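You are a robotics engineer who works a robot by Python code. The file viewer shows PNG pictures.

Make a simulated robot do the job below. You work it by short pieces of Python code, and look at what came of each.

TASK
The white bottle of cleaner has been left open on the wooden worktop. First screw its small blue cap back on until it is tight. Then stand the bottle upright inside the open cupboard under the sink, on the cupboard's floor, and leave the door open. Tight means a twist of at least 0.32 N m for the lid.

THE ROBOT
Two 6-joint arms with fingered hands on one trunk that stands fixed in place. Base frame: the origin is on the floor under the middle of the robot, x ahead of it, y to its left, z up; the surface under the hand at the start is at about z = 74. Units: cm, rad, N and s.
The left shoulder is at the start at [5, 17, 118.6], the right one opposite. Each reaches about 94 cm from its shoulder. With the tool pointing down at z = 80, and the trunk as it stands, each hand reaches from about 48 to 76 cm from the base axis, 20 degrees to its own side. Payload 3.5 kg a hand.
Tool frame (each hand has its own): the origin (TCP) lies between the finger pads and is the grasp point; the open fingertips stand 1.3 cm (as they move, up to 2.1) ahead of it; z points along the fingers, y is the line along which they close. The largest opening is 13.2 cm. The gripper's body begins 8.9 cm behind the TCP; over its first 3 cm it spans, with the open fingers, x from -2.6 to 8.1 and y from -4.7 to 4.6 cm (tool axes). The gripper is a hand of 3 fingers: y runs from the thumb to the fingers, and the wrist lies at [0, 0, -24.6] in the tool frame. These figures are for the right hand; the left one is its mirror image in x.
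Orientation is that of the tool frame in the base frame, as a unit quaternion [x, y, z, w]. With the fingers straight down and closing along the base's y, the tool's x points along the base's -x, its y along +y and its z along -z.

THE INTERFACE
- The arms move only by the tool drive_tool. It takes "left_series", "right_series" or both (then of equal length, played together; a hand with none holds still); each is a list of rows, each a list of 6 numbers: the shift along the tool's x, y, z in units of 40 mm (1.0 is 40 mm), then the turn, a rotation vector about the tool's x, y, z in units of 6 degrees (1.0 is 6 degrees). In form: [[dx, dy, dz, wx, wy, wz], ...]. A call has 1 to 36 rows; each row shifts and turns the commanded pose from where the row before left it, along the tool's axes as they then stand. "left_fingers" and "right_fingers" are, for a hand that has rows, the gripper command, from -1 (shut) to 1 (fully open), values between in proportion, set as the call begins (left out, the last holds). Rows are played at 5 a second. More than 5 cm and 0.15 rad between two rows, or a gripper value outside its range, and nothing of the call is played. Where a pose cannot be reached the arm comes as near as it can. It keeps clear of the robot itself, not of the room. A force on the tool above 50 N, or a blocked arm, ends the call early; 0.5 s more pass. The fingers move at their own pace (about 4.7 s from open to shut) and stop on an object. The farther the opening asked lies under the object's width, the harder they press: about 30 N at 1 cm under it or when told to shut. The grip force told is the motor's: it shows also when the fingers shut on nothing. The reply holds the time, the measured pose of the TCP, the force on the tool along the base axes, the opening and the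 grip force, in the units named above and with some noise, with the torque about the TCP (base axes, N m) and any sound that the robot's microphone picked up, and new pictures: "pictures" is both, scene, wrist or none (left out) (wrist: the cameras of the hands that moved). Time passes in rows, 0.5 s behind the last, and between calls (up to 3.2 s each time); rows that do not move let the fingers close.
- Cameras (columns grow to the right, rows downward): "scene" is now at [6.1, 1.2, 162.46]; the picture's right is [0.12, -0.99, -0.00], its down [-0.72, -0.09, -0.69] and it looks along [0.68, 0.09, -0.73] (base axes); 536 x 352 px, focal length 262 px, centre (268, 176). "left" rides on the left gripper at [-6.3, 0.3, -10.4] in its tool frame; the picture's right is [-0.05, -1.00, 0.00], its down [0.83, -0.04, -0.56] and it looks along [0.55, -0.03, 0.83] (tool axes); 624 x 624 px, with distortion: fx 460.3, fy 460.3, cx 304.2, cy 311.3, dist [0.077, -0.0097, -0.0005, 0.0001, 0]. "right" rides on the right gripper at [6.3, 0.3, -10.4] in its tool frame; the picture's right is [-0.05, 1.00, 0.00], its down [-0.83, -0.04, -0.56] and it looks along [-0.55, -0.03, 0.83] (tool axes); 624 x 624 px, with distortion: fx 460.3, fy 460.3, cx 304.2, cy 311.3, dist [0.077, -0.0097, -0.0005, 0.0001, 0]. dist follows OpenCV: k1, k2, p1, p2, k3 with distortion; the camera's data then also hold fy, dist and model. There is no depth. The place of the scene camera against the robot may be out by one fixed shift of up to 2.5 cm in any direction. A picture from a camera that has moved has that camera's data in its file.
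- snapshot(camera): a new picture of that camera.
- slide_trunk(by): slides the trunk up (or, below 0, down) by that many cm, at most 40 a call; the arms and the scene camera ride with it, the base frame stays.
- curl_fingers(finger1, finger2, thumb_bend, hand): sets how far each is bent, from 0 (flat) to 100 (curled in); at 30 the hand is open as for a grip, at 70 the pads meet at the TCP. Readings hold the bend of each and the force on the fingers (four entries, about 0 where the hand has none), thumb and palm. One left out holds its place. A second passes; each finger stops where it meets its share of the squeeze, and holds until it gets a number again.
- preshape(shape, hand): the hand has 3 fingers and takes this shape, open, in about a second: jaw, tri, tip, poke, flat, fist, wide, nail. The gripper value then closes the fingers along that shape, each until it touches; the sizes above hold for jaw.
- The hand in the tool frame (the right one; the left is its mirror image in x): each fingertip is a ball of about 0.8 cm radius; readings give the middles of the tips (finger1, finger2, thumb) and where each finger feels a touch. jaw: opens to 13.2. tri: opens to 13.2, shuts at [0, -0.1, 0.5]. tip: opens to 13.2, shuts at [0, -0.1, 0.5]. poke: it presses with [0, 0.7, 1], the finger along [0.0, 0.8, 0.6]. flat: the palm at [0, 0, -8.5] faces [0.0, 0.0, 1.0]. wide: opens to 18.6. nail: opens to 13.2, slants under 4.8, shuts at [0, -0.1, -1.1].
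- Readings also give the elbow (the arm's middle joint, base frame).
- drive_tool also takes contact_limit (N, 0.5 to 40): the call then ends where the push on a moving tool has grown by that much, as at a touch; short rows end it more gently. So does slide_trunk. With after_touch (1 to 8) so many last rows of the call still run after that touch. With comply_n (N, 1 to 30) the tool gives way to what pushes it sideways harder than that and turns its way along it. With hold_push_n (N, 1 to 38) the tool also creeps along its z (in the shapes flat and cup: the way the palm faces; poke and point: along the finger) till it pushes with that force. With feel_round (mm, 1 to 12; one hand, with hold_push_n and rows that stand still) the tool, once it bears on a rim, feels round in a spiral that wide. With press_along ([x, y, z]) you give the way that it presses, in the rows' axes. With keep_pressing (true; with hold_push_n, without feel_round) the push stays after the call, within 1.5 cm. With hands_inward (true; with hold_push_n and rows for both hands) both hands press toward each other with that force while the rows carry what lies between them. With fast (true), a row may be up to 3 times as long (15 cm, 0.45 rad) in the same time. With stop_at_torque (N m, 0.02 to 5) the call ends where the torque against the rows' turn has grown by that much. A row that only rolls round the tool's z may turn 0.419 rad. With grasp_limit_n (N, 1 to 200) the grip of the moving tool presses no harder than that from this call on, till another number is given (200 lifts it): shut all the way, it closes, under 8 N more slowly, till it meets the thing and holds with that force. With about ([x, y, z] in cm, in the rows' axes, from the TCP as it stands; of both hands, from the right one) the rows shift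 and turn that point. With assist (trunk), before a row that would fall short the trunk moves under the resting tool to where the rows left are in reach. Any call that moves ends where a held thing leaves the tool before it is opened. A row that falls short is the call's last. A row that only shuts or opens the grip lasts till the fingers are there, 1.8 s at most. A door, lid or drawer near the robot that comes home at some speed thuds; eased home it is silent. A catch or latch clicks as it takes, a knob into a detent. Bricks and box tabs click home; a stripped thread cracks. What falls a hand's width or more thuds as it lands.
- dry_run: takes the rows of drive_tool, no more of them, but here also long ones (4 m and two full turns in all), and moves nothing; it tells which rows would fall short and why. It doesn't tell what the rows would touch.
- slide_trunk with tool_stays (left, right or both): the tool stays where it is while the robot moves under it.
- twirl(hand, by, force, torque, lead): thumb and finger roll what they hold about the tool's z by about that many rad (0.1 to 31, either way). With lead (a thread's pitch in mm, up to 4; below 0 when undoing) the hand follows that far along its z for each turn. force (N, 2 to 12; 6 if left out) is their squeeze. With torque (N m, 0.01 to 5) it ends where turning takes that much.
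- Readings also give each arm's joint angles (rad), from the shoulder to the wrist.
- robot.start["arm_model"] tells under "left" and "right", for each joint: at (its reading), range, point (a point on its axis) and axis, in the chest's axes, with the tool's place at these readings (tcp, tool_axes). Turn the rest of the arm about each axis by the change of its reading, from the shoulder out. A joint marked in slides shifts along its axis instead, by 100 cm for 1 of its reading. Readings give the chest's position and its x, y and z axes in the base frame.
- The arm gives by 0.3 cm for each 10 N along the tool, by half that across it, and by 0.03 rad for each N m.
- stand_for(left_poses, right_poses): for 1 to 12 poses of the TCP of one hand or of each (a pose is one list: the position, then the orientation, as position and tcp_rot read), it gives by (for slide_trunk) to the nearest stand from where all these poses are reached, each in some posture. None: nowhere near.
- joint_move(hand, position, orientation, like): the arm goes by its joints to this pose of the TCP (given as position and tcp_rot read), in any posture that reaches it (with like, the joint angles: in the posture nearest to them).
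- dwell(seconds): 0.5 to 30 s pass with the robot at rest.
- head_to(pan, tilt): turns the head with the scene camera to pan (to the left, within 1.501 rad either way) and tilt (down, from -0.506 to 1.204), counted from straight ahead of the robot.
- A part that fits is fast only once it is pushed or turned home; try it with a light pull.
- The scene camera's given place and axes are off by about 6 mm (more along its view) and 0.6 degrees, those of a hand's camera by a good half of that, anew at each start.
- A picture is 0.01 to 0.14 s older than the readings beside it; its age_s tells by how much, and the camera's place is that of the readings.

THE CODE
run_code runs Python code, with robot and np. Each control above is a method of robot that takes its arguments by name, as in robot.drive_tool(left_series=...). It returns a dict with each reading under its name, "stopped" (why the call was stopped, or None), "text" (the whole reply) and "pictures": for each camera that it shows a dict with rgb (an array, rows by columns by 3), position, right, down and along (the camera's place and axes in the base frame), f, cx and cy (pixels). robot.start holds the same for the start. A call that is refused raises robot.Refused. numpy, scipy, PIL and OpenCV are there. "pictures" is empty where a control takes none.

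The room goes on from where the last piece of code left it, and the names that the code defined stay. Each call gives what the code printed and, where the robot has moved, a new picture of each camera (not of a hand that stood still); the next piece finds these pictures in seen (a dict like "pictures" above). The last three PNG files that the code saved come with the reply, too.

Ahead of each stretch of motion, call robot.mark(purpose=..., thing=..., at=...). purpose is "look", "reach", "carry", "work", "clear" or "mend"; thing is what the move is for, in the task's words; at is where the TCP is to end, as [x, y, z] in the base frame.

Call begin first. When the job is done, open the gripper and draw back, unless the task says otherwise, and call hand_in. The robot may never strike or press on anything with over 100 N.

Request:
begin()

```text
The code runs in /workdir/runs/start0.
t: 0.0
left_position: [66.01, 11.14, 122.19]
left_tcp_rot: [-0.001, 1.0, 0.0, 0.001]
left_force: [0.4, 0.0, 0.4]
left_torque: [-0.04, -0.02, 0.04]
left_grip_width: 13.19
left_grip_force: 0.0
left_shape: jaw
left_bend: [30.0, 30.0, 30.0]
left_finger forces: [0.0, 0.0, 0.0, 0.1, 0.0, 0.0]
left_fingertips: [[-1.2, 7.46, 0.5], [1.2, 7.41, 0.57], [-0.01, -7.56, 0.36]]
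left_joint angles: [-0.096, 2.004, 0.0, 0.255, 0.0, -2.004, 1.667]
left_elbow: [56.94, 11.74, 142.73]
right_position: [54.44, -38.93, 117.41]
right_tcp_rot: [0.0, 1.0, 0.0, 0.001]
right_force: [0.3, -0.4, -1.1]
right_torque: [-0.01, 0.02, 0.03]
right_grip_width: 13.19
right_grip_force: 0.1
right_shape: jaw
right_bend: [30.0, 30.0, 30.0]
right_finger forces: [0.1, 0.1, 0.0, 0.1, 0.0, 0.0]
right_fingertips: [[1.17, 7.43, 0.46], [-1.25, 7.36, 0.51], [-0.01, -7.49, 0.34]]
right_joint angles: [0.415, 1.983, 0.0, 0.171, 0.0, -1.983, -1.986]
right_elbow: [46.04, -35.06, 138.13]
trunk travel left (down, up): [-67.1, 3.9]
chest position: [0.03, -0.02, 118.55]
chest axes: [[1.0, -0.0002, -0.0002], [0.0002, 1.0, 0.0003], [0.0002, -0.0003, 1.0]]
head pan, tilt: [0.124, 0.812]
at 0 s; pictures: scene, right, left
```

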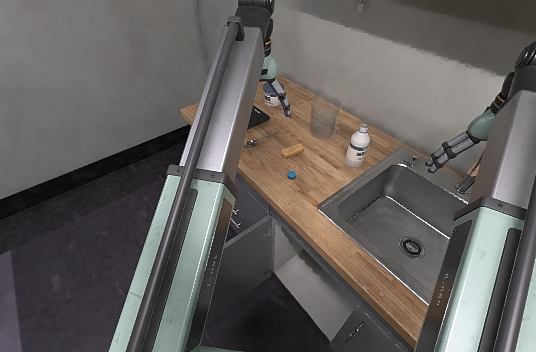

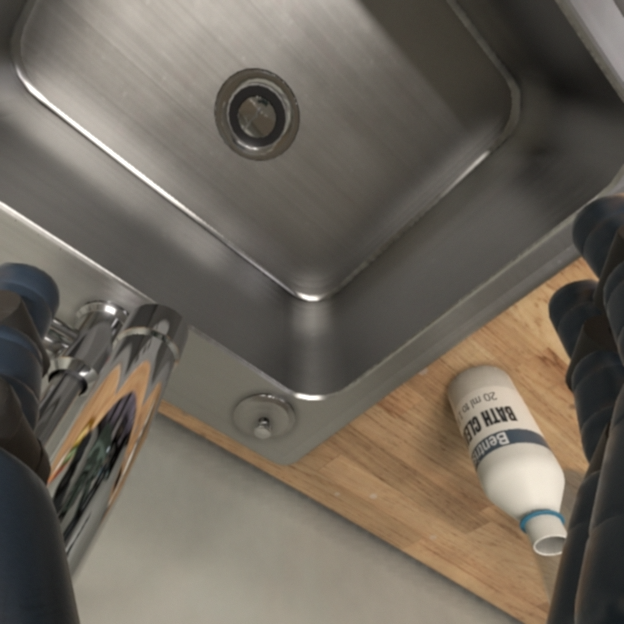

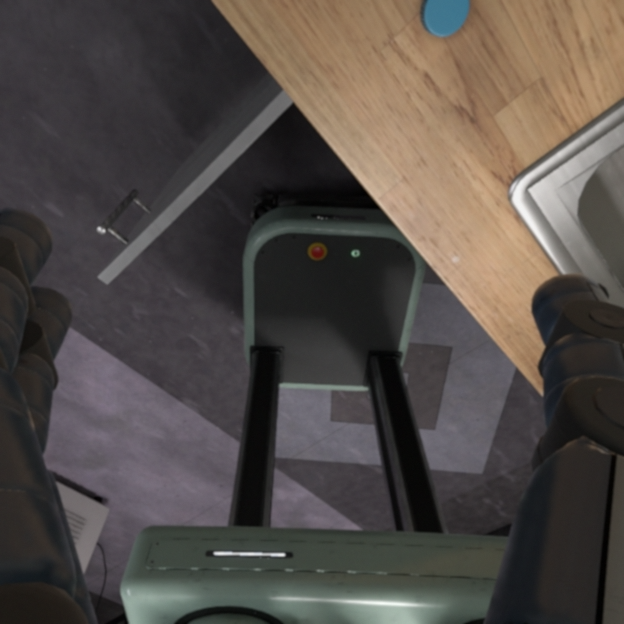

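```python
import numpy as np, json
from PIL import Image
st=robot.start
print(st.keys())
for k,v in st['pictures'].items():
    print(k,{a:(b if a!='rgb' else b.shape) for a,b in v.items()})
print(st['arm_model'])
P0=st['pictures']
im=Image.fromarray(P0['scene']['rgb'])
im.resize((1608,1056),Image.LANCZOS).save('scene0.png')
im.crop((220,60,450,220)).resize((1380,960),Image.LANCZOS).save('scene0c.png')
print([m for m in dir(robot) if not m.startswith('_')])
```

```text
dict_keys(['stopped', 'text', 't', 'left_position', 'left_tcp_rot', 'left_force', 'left_torque', 'left_grip_width', 'left_grip_force', 'left_shape', 'left_bend', 'left_finger forces', 'left_fingertips', 'left_joint angles', 'left_elbow', 'right_position', 'right_tcp_rot', 'right_force', 'right_torque', 'right_grip_width', 'right_grip_force', 'right_shape', 'right_bend', 'right_finger forces', 'right_fingertips', 'right_joint angles', 'right_elbow', 'trunk travel left (down, up)', 'chest position', 'chest axes', 'head pan, tilt', 'pictures', 'arm_model'])
scene {'position': array([  6.1 ,   1.2 , 162.46]), 'right': array([ 1.237e-01, -9.923e-01, -3.000e-04]), 'down': array([-0.7201, -0.0895, -0.6881]), 'along': array([ 0.6828,  0.0854, -0.7256]), 'f': 261.6, 'cx': 268.0, 'cy': 176.0, 'age_s': 0.029, 'rgb': (352, 536, 3)}
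right {'position': array([ 48.32, -38.6 , 127.93]), 'right': array([5.180e-02, 9.986e-01, 4.000e-04]), 'down': array([ 0.8305, -0.0433,  0.5552]), 'along': array([ 0.5546, -0.0285, -0.8316]), 'f': 460.3, 'cx': 304.2, 'cy': 311.3, 'fy': 460.3, 'dist': array([ 0.077 , -0.0097, -0.0005,  0.0001,  0.    ]), 'model': 'radial', 'age_s': 0.034, 'rgb': (624, 624, 3)}
left {'position': array([ 72.4 ,  11.36, 132.46]), 'right': array([ 0.0523, -0.9987, -0.0011]), 'down': array([-0.8313, -0.0442,  0.5541]), 'along': array([-0.5534, -0.028 , -0.8325]), 'f': 460.3, 'cx': 304.2, 'cy': 311.3, 'fy': 460.3, 'dist': array([ 0.077 , -0.0097, -0.0005,  0.0001,  0.    ]), 'model': 'radial', 'age_s': 0.027, 'rgb': (624, 624, 3)}
{'left': {'at': [-0.09617, 2.00346, 0.00017, 0.25534, 0.0, -2.00311, 1.66661], 'range': [[-1.8675, 1.8675], [0.66323, 2.40855], [0.0, 0.0], [0.0, 0.27925], [-2.86234, 2.86234], [-2.00713, 2.00713], [-3.00197, 3.00197]], 'point': [[4.97, 17.03, -12.93], [4.97, 17.04, 0.07], [32.08, 14.43, 12.65], [56.95, 12.03, 24.2], [56.95, 12.03, 24.2], [65.99, 11.16, 28.39], [65.99, 11.16, 21.89]], 'axis': [[-0.0002, 0.0003, 1.0], [-0.0959, -0.9954, 0.0003], [0.0, 0.0, 0.0], [0.9036, -0.087, 0.4195], [-0.9036, 0.087, -0.4195], [-0.0959, -0.9954, 0.0002], [-0.0004, 0.0003, 1.0]], 'slides': [False, False, False, True, False, False, False], 'tcp': [66.0, 11.16, 3.76], 'tool_axes': [[-1.0, 0.0002, -0.0004], [0.0002, 1.0, -0.0003], [0.0004, -0.0003, -1.0]]}, 'right': {'at': [0.41556, 1.98322, 0.0, 0.17087, -0.00017, -1.98304, -1.98636], 'range': [[-1.8675, 1.8675], [0.66323, 2.40855], [0.0, 0.0], [0.0, 0.27925], [-2.86234, 2.86234], [-2.00713, 2.00713], [-3.00197, 3.00197]], 'point': [[4.97, -16.97, -12.92], [4.97, -16.96, 0.08], [30.11, -28.05, 12.11], [46.11, -35.11, 19.76], [46.11, -35.11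, 19.76], [54.49, -38.81, 23.78], [54.49, -38.81, 17.28]], 'axis': [[0.0002, -0.0003, -1.0], [-0.4037, -0.9149, 0.0002], [0.0, 0.0, 0.0], [0.8381, -0.3697, 0.4011], [0.8381, -0.3697, 0.4011], [-0.4038, -0.9149, 0.0004], [0.0003, -0.0005, -1.0]], 'slides': [False, False, False, True, False, False, False], 'tcp': [54.5, -38.82, -0.86], 'tool_axes': [[-1.0, 0.0, -0.0003], [0.0, 1.0, -0.0005], [0.0003, -0.0005, -1.0]]}}
['Refused', 'start']
at 0 s; pictures: scene0.png, scene0c.png
```

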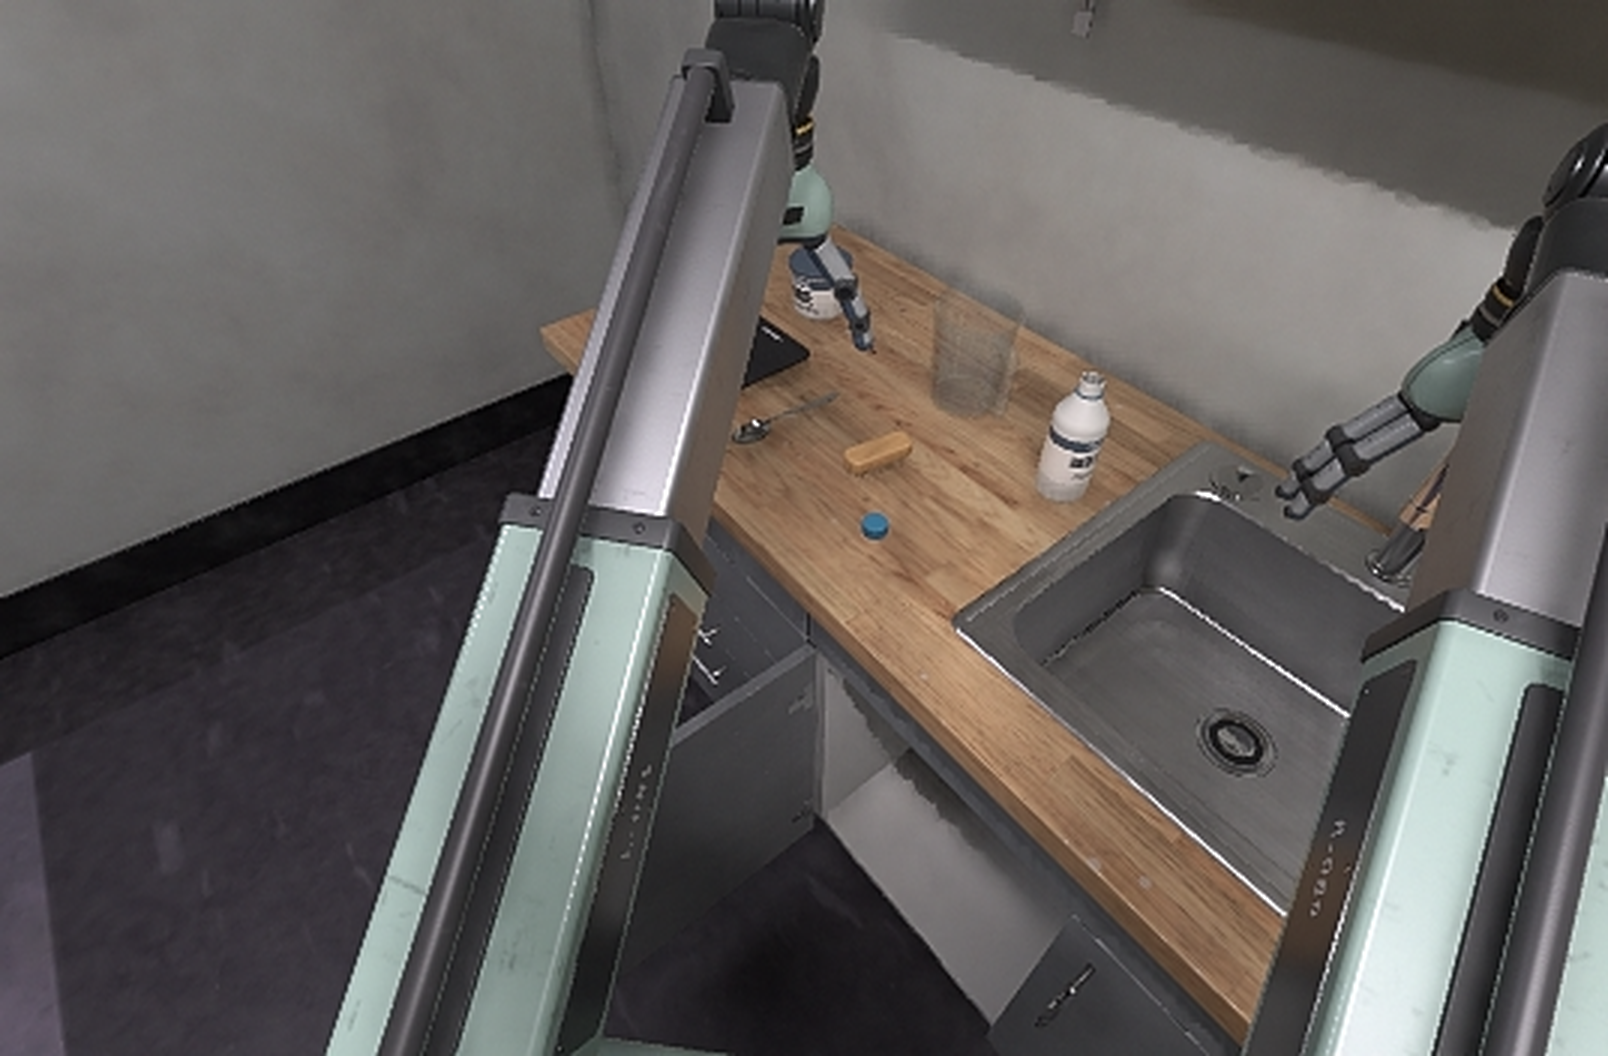

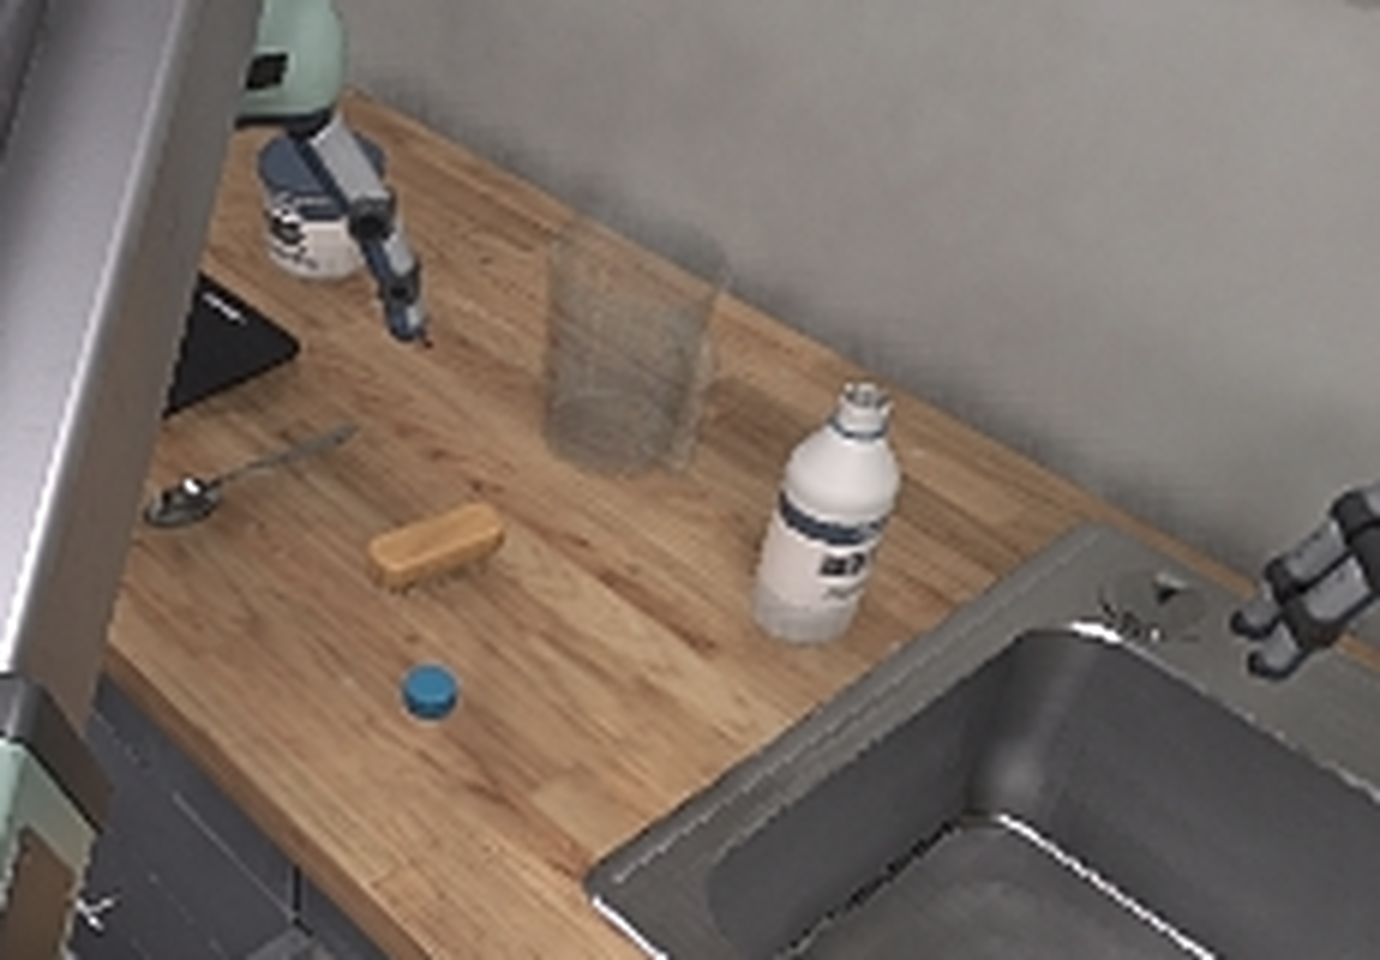

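```python
import cv2
from scipy.spatial.transform import Rotation as R
np.set_printoptions(precision=3,suppress=True,linewidth=160)
def ray(c,u,v):
    if 'dist' in c:
        K=np.array([[c['f'],0,c['cx']],[0,c.get('fy',c['f']),c['cy']],[0,0,1.]])
        x,y=cv2.undistortPoints(np.array([[[u,v]]],float),K,np.array(c['dist']))[0,0]
    else:
        x,y=(u-c['cx'])/c['f'],(v-c['cy'])/c['f']
    d=x*np.array(c['right'])+y*np.array(c['down'])+np.array(c['along'])
    return np.array(c['position'],float),d/np.linalg.norm(d)
def proj(c,p):
    d=np.atleast_2d(np.array(p,float))-np.array(c['position'])
    q=np.stack([d@c['right'],d@c['down'],d@c['along']],1)
    K=np.array([[c['f'],0,c['cx']],[0,c.get('fy',c['f']),c['cy']],[0,0,1.]])
    uv=cv2.projectPoints(q,np.zeros(3),np.zeros(3),K,np.array(c.get('dist',np.zeros(5))))[0][:,0]
    return uv if len(uv)>1 else uv[0]
def onz(c,u,v,z):
    o,d=ray(c,u,v); return o+d*(z-o[2])/d[2]
def tri(*obs):
    A=np.zeros((3,3));b=np.zeros(3);rs=[ray(*o) for o in obs]
    for o,d in rs:
        M=np.eye(3)-np.outer(d,d);A+=M;b+=M@o
    p=np.linalg.solve(A,b)
    return p,[round(float(np.linalg.norm(np.cross(p-o,d))),2) for o,d in rs]
def crop(c,box,s,name):
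    Image.fromarray(c['rgb']).crop(box).resize((int((box[2]-box[0])*s),int((box[3]-box[1])*s)),Image.BICUBIC).save(name)
S,L,Rr=P0['scene'],P0['left'],P0['right']
print('cap top',tri((S,291.3,173.7),(L,446,10)))
print('sink front corner',tri((S,318,208),(L,510,192)))
print('bottle top',tri((S,363.8,125.5),(Rr,550,545)))
print('drain',tri((S,411.3,246.5),(Rr,257,114)))
print('sink back corner',tri((S,402,147),(Rr,287,464)))
print('spot',tri((S,307.7,225.3),(L,456,260)))
crop(Rr,(420,340,624,600),5,'r0.png')
crop(S,(200,180,420,352),6,'s1.png')
crop(L,(50,0,624,400),2.5,'l0.png')
```

```text
cap top (array([72.089,  1.39 , 94.438]), [0.42, 0.42])
sink front corner (array([59.334, -8.133, 92.272]), [0.69, 0.69])
bottle top (array([ 83.761, -22.171, 108.6  ]), [0.63, 0.63])
drain (array([ 57.767, -43.747,  77.704]), [0.13, 0.13])
sink back corner (array([ 94.195, -43.001,  92.543]), [0.51, 0.51])
spot (array([52.406, -4.999, 92.119]), [0.57, 0.57])
at 0 s; pictures: r0.png, s1.png, l0.png
```

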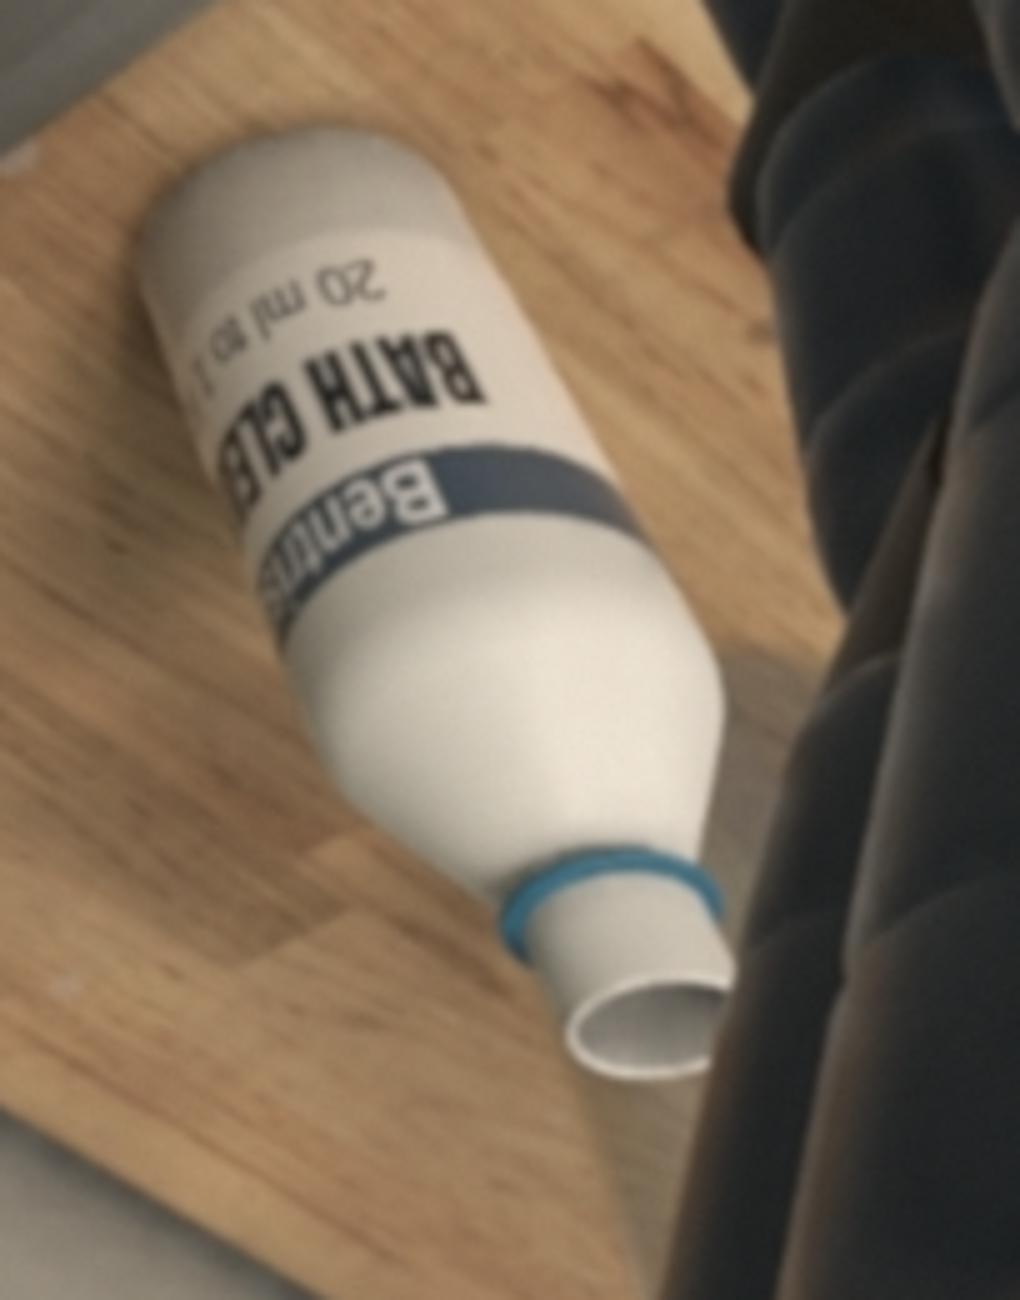

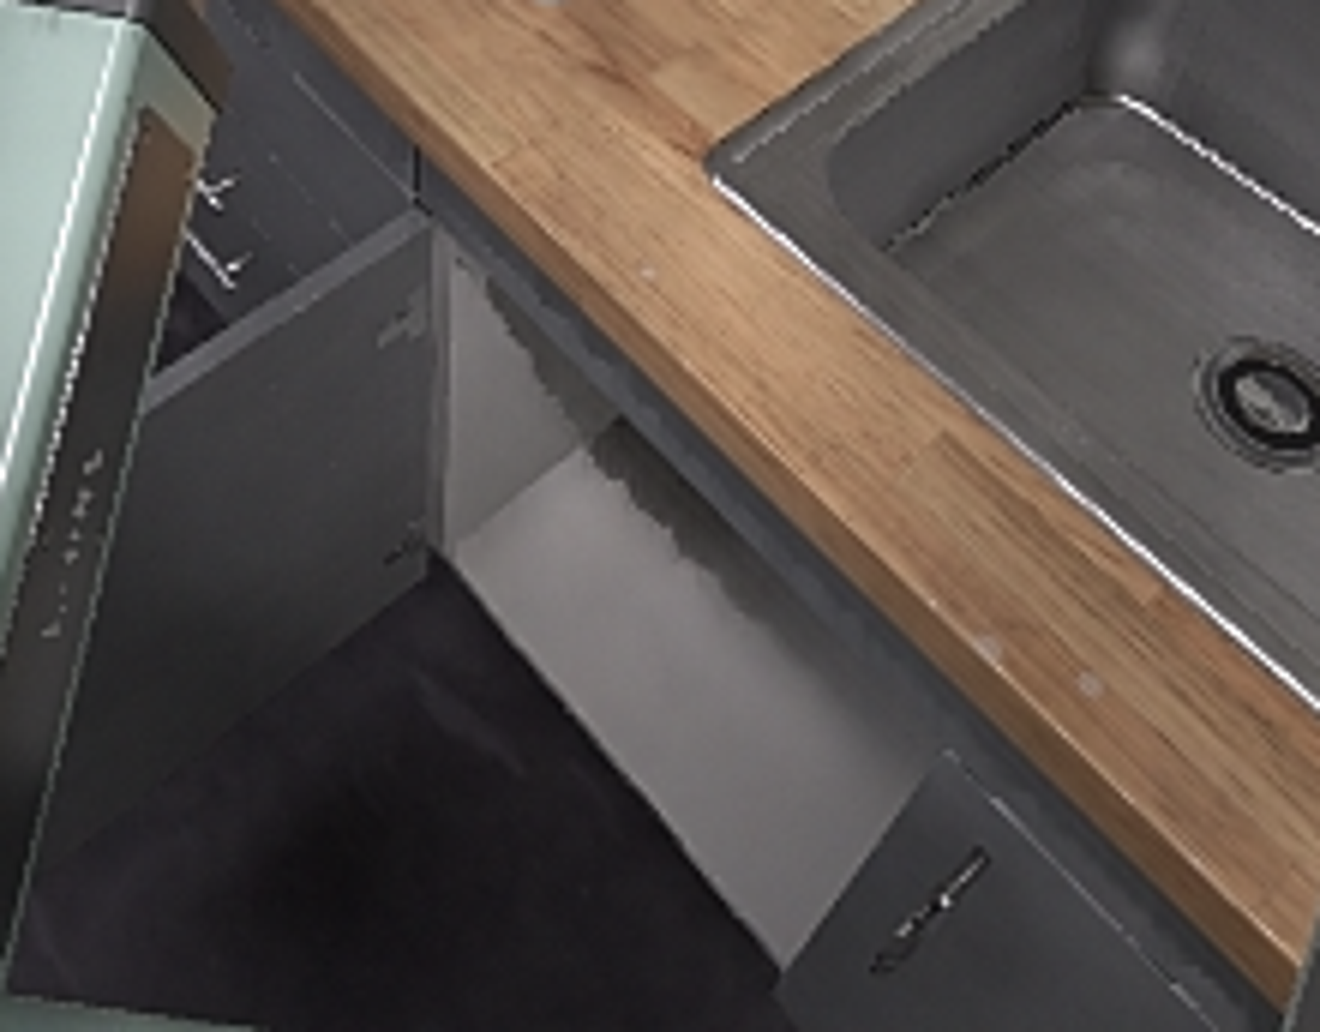

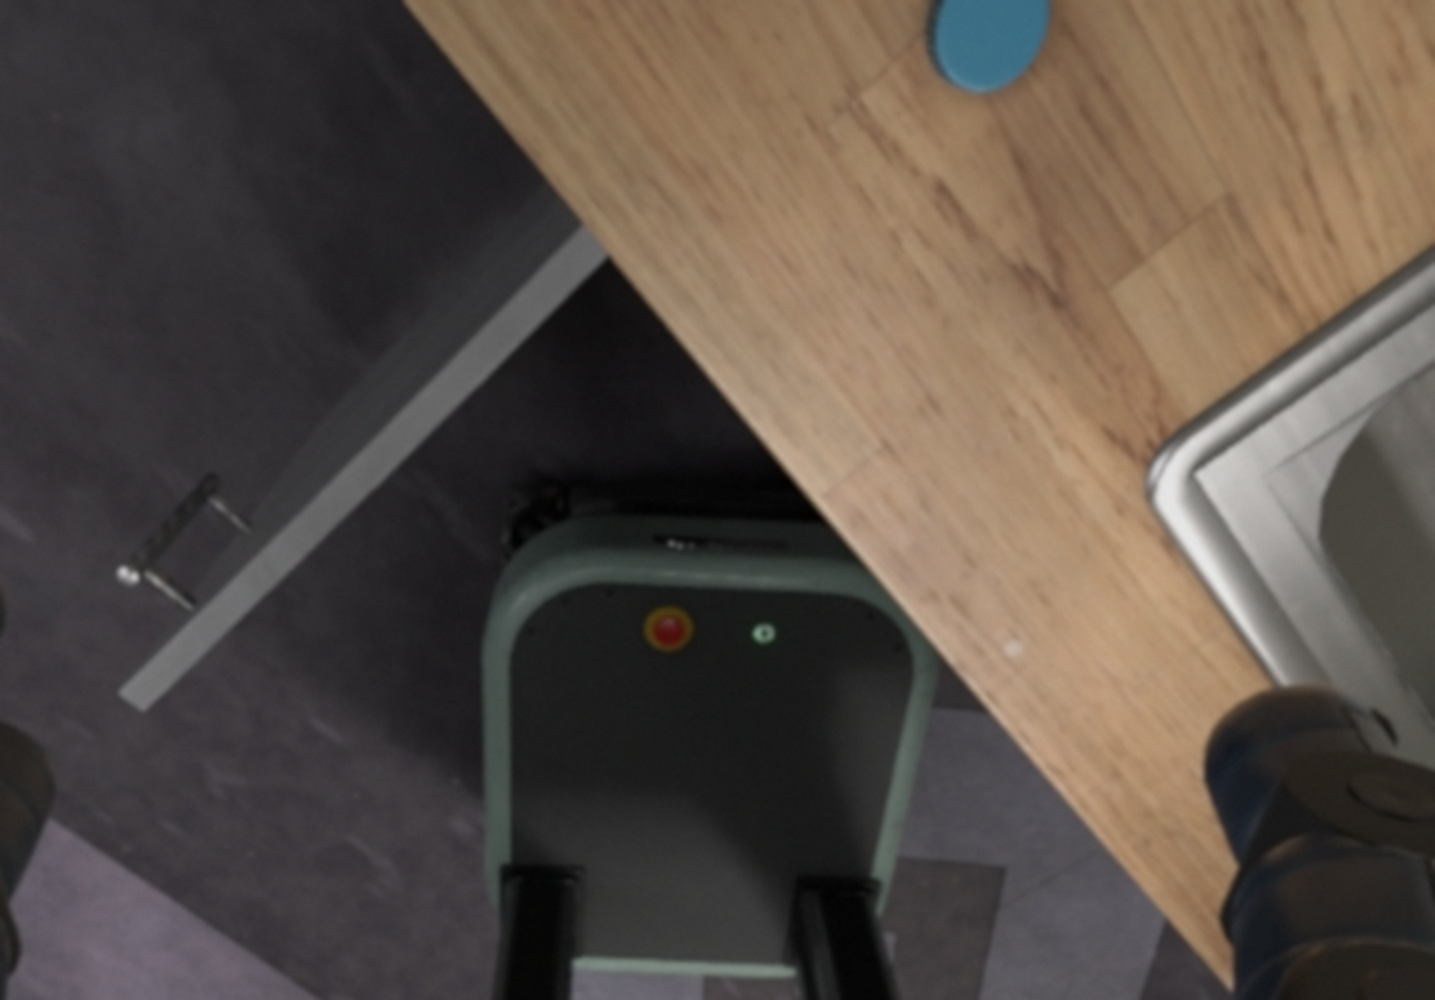

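```python
def Rm(q): return R.from_quat(q).as_matrix()
def tips(r,h):
    return np.array(r[h+'_position'])+np.array(r[h+'_fingertips'])@Rm(r[h+'_tcp_rot']).T
def avg(cam,n=6):
    cs=[]
    for i in range(n):
        r=robot.snapshot(camera=cam)
        cs.append(r['pictures'][cam])
    c=dict(cs[-1]); c['rgb']=np.mean([x['rgb'].astype(float) for x in cs],0).round().astype(np.uint8)
    for k in ['position','right','down','along']: c[k]=np.mean([x[k] for x in cs],0)
    return c,r
S,r=avg('scene'); print(r.keys(), r['text'])
L,_=avg('left'); Rr,_=avg('right')
for c in (S,L,Rr): print(c['position'],c['along'])
for h in ['left','right']:
    print(h,tips(st,h),proj(S,tips(st,h)))
crop(S,(265,85,315,135),20,'a.png')
crop(S,(410,135,460,185),20,'b.png')
Image.fromarray(S['rgb']).resize((1608,1056),Image.LANCZOS).save('scene0.png')
```

```text
dict_keys(['stopped', 'text', 'taken', 'pictures']) taken
[  6.1    1.2  162.46] [ 0.683  0.085 -0.726]
[ 72.4   11.36 132.46] [-0.553 -0.028 -0.832]
[ 48.32 -38.6  127.93] [ 0.555 -0.029 -0.832]
left [[ 67.196  18.602 121.692]
 [ 64.796  18.548 121.618]
 [ 66.036   3.58  121.83 ]] [[233.141 113.099]
 [231.472 118.252]
 [286.764 118.887]]
right [[ 53.271 -31.5   116.948]
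 [ 55.691 -31.57  116.903]
 [ 54.451 -46.42  117.07 ]] [[428.451 177.156]
 [425.754 170.168]
 [493.1   178.864]]
at 0 s; pictures: a.png, b.png, scene0.png
```

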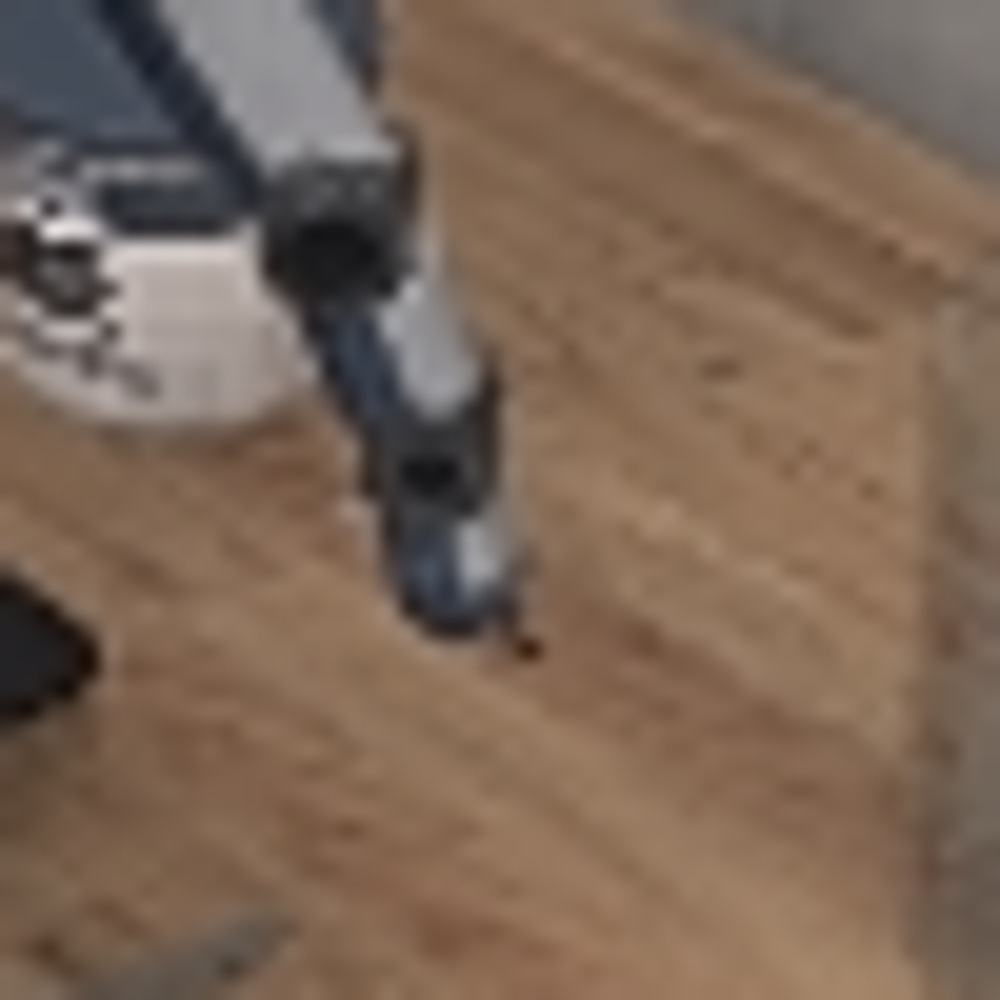

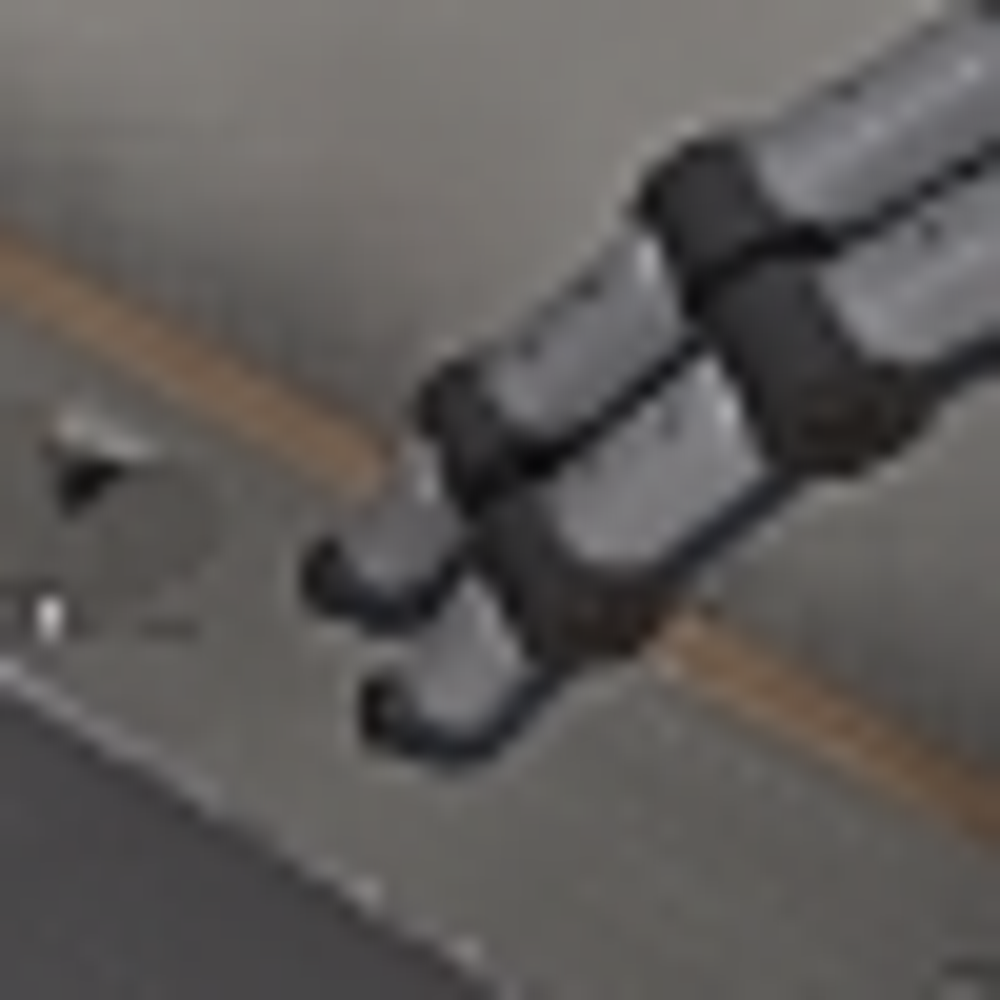

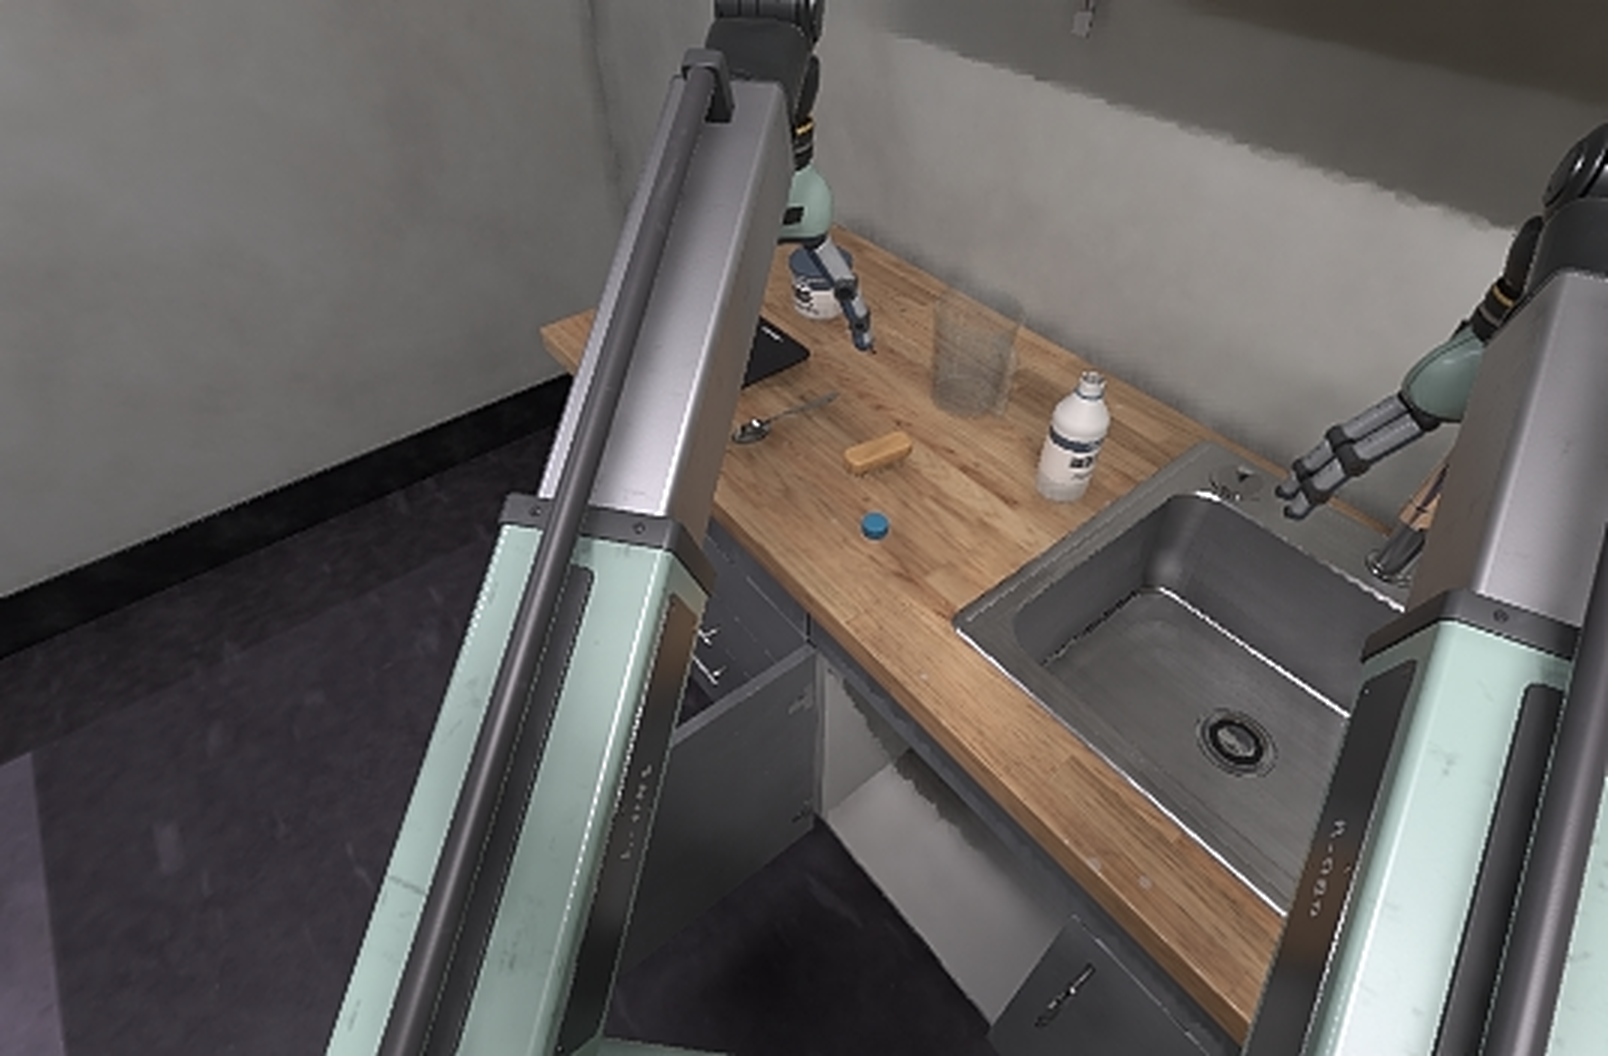

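```python
from scipy.optimize import least_squares
def adj(c,dp,dw):
    # dp in base axes, dw in camera axes
    M=np.stack([c['right'],c['down'],c['along']],1)@R.from_rotvec(dw).as_matrix()
    o=dict(c);o['position']=np.array(c['position'])+dp;o['right'],o['down'],o['along']=M.T
    return o
known=[(tips(st,'left')[2],(287.8,113.8)),(tips(st,'right')[0],(432.5,170.2)),(tips(st,'right')[1],(429.5,163.5))]
pairs=[('L',(291.6,174.0),(446.5,9),None),('L',(307.9,225.5),(455.5,259.6),0),('L',(317.3,206.8),(509,193),0),
       ('R',(364.2,125.9),(551,545.3),None),('R',(411.8,247.2),(257,114),None),('R',(369.2,167.7),(424,372),0),('R',(372.7,135.8),(433,537.3),0),
       ('L',(307.8,192.3),(495,116),0)]
def res(x):
    s=adj(S,x[:3],x[3:6]);l=adj(L,x[6:9],x[9:12]);r=adj(Rr,x[12:15],x[15:18]);zt=x[18]
    o=[x[:3]/1.5,x[3:6]/0.007,x[6:9]/0.25,x[9:12]/0.004,x[12:15]/0.25,x[15:18]/0.004]
    for p,uv in known:o.append((proj(s,p)-uv)/0.6)
    for k,a,b,z in pairs:
        c=l if k=='L' else r
        p,_=tri((s,*a),(c,*b))
        o+= [(proj(s,p)-a)/0.5,(proj(c,p)-b)/1.5]
        if z is not None:o.append([(p[2]-zt)/0.3])
    return np.concatenate(o)
x0=np.zeros(19);x0[18]=92
so=least_squares(res,x0);x=so.x;print(x,so.cost,np.sqrt(np.diag(np.linalg.inv(so.jac.T@so.jac))))
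SA=(x[:3].copy(),x[3:6].copy())
s=adj(S,*SA);l=adj(L,x[6:9],x[9:12]);r_=adj(Rr,x[12:15],x[15:18]);zt=x[18]
for k,a,b,z in pairs: print(k,tri((s,*a),((l if k=='L' else r_),*b)))
e1=onz(l,211,0,zt);e2=onz(l,542,395,zt);print('edge',e1,e2,np.degrees(np.arctan2(*(e1-e2)[1::-1])))
print('edge scene',onz(s,180.3,110,zt),onz(s,416,341,zt),onz(s,356,280.5,zt))
print('back',onz(r_,160,413,zt),onz(r_,520,624,zt))
for n,uv in dict(brush=(293,153),jug=(323,131),spoon=(250,144),tub=(272,100)).items():print(n,onz(s,*uv,zt))
print('door hinge top', [onz(s,270.5,216,z) for z in (68,70,72,74,76)])
print('door free top', [onz(l,103,281,z) for z in (68,70,72,74,76)])
print('door near top', [onz(l,289,97,z) for z in (68,70,72,74,76)])
print('floor left', [onz(s,275,272.5,z) for z in (8,10,12,14,16,18)])
print('floor right', [onz(s,330.5,342.5,z) for z in (8,10,12,14,16,18)])
print('closed door top', [onz(s,358,305.3,z) for z in (68,70,72,74,76)])
print('tap',tri((s,461,188),(r_,160,318)))
```

```text
[-1.577 -0.105 -2.793  0.021 -0.003 -0.009 -1.051 -0.373  0.595 -0.014  0.004  0.004  0.551 -0.114 -0.998  0.021 -0.001  0.022 94.027] 385.07503471470255 [0.356 0.415 0.354 0.005 0.005 0.004 0.224 0.192 0.239 0.004 0.003 0.004 0.219 0.209 0.194 0.004 0.004 0.004 0.308]
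L (array([70.433,  1.161, 94.723]), [0.09, 0.09])
L (array([50.718, -5.09 , 92.991]), [0.08, 0.08])
L (array([57.709, -7.806, 93.702]), [0.08, 0.08])
R (array([ 84.872, -22.252, 106.641]), [0.54, 0.54])
R (array([ 57.225, -43.146,  77.335]), [0.35, 0.35])
R (array([ 81.041, -28.009,  90.696]), [0.64, 0.64])
R (array([ 92.556, -28.74 ,  99.304]), [1.03, 1.03])
L (array([63.727, -4.757, 93.441]), [0.01, 0.01])
edge [70.16  17.143 94.027] [ 34.259 -18.504  94.027] 44.797137733263
edge scene [106.552  55.987  94.027] [ 23.234 -29.186  94.027] [ 35.071 -17.58   94.027]
back [ 80.446 -54.59   94.027] [124.218 -13.254  94.027]
brush [82.688  1.512 94.027]
jug [ 98.895 -10.208  94.027]
spoon [85.892 18.991 94.027]
tub [121.761  14.489  94.027]
door hinge top [array([70.762,  8.495, 68.   ]), array([69.317,  8.334, 70.   ]), array([67.871,  8.173, 72.   ]), array([66.426,  8.011, 74.   ]), array([64.981,  7.85 , 76.   ])]
door free top [array([31.154, 41.135, 68.   ]), array([32.389, 40.208, 70.   ]), array([33.625, 39.281, 72.   ]), array([34.861, 38.355, 74.   ]), array([36.097, 37.428, 76.   ])]
door near top [array([59.996, 12.051, 68.   ]), array([60.345, 12.018, 70.   ]), array([60.694, 11.986, 72.   ]), array([61.043, 11.953, 74.   ]), array([61.392, 11.92 , 76.   ])]
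floor left [array([73.541,  5.488,  8.   ]), array([72.631,  5.43 , 10.   ]), array([71.721,  5.372, 12.   ]), array([70.811,  5.314, 14.   ]), array([69.901,  5.256, 16.   ]), array([68.991,  5.198, 18.   ])]
floor right [array([ 41.359, -26.172,   8.   ]), array([ 40.873, -25.813,  10.   ]), array([ 40.387, -25.453,  12.   ]), array([ 39.902, -25.094,  14.   ]), array([ 39.416, -24.734,  16.   ]), array([ 38.93 , -24.375,  18.   ])]
closed door top [array([ 38.792, -24.794,  68.   ]), array([ 38.045, -24.229,  70.   ]), array([ 37.297, -23.664,  72.   ]), array([ 36.549, -23.099,  74.   ]), array([ 35.801, -22.534,  76.   ])]
tap (array([ 64.188, -48.941, 102.116]), [0.34, 0.34])
at 0 s; pictures: none, as the robot has not moved
```

```python
def ortho(c,z,xr=(30,120),yr=(-60,30),k=10):
    xs=np.arange(xr[1],xr[0],-1/k);ys=np.arange(yr[1],yr[0],-1/k)
    X,Y=np.meshgrid(xs,ys,indexing='ij')
    d=np.stack([X,Y,np.full_like(X,z)],-1)-c['position']
    zz=d@c['along'];a=d@c['right']/zz;b=d@c['down']/zz
    r2=a*a+b*b;ok=(zz>0)&(r2<2.2)
    if 'dist' in c:
        k1,k2,p1,p2,_=c['dist'];f=1+k1*r2+k2*r2*r2
        a,b=a*f+2*p1*a*b+p2*(r2+2*a*a),b*f+p1*(r2+2*b*b)+2*p2*a*b
    u=np.where(ok,a*c['f']+c['cx']-0.5,-9);v=b*c['f']+c['cy']-0.5
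    return cv2.remap(c['rgb'],u.astype(np.float32),v.astype(np.float32),cv2.INTER_CUBIC)
pairs=[p for i,p in enumerate(pairs) if i not in(5,6)]
so=least_squares(res,x0);x=so.x;print(x,so.cost,np.sqrt(np.diag(np.linalg.inv(so.jac.T@so.jac))))
SA=(x[:3].copy(),x[3:6].copy())
s=adj(S,*SA);l=adj(L,x[6:9],x[9:12]);r_=adj(Rr,x[12:15],x[15:18]);zt=x[18]
for k,a,b,z in pairs: print(k,tri((s,*a),((l if k=='L' else r_),*b)))
for n,c in (('os',s),('ol',l),('or',r_)): Image.fromarray(ortho(c,zt)).save(n+'.png')
```

```text
[-0.525  0.403 -1.54   0.003  0.     0.009  0.04  -0.089  0.069 -0.     0.002 -0.    -0.114  0.046 -0.202  0.002 -0.    -0.001 91.4  ] 4.4907350054867905 [0.372 0.416 0.374 0.005 0.005 0.004 0.246 0.195 0.242 0.004 0.003 0.004 0.227 0.225 0.206 0.004 0.004 0.004 0.384]
L (array([72.066,  1.239, 92.763]), [0.03, 0.03])
L (array([51.867, -5.   , 91.063]), [0.03, 0.03])
L (array([58.985, -7.88 , 91.712]), [0.06, 0.06])
R (array([ 83.02 , -22.05 , 107.874]), [0.05, 0.05])
R (array([ 58.08 , -44.151,  74.117]), [0.01, 0.01])
L (array([65.16 , -4.797, 91.424]), [0.01, 0.01])
at 0 s; pictures: os.png, ol.png, or.png
```

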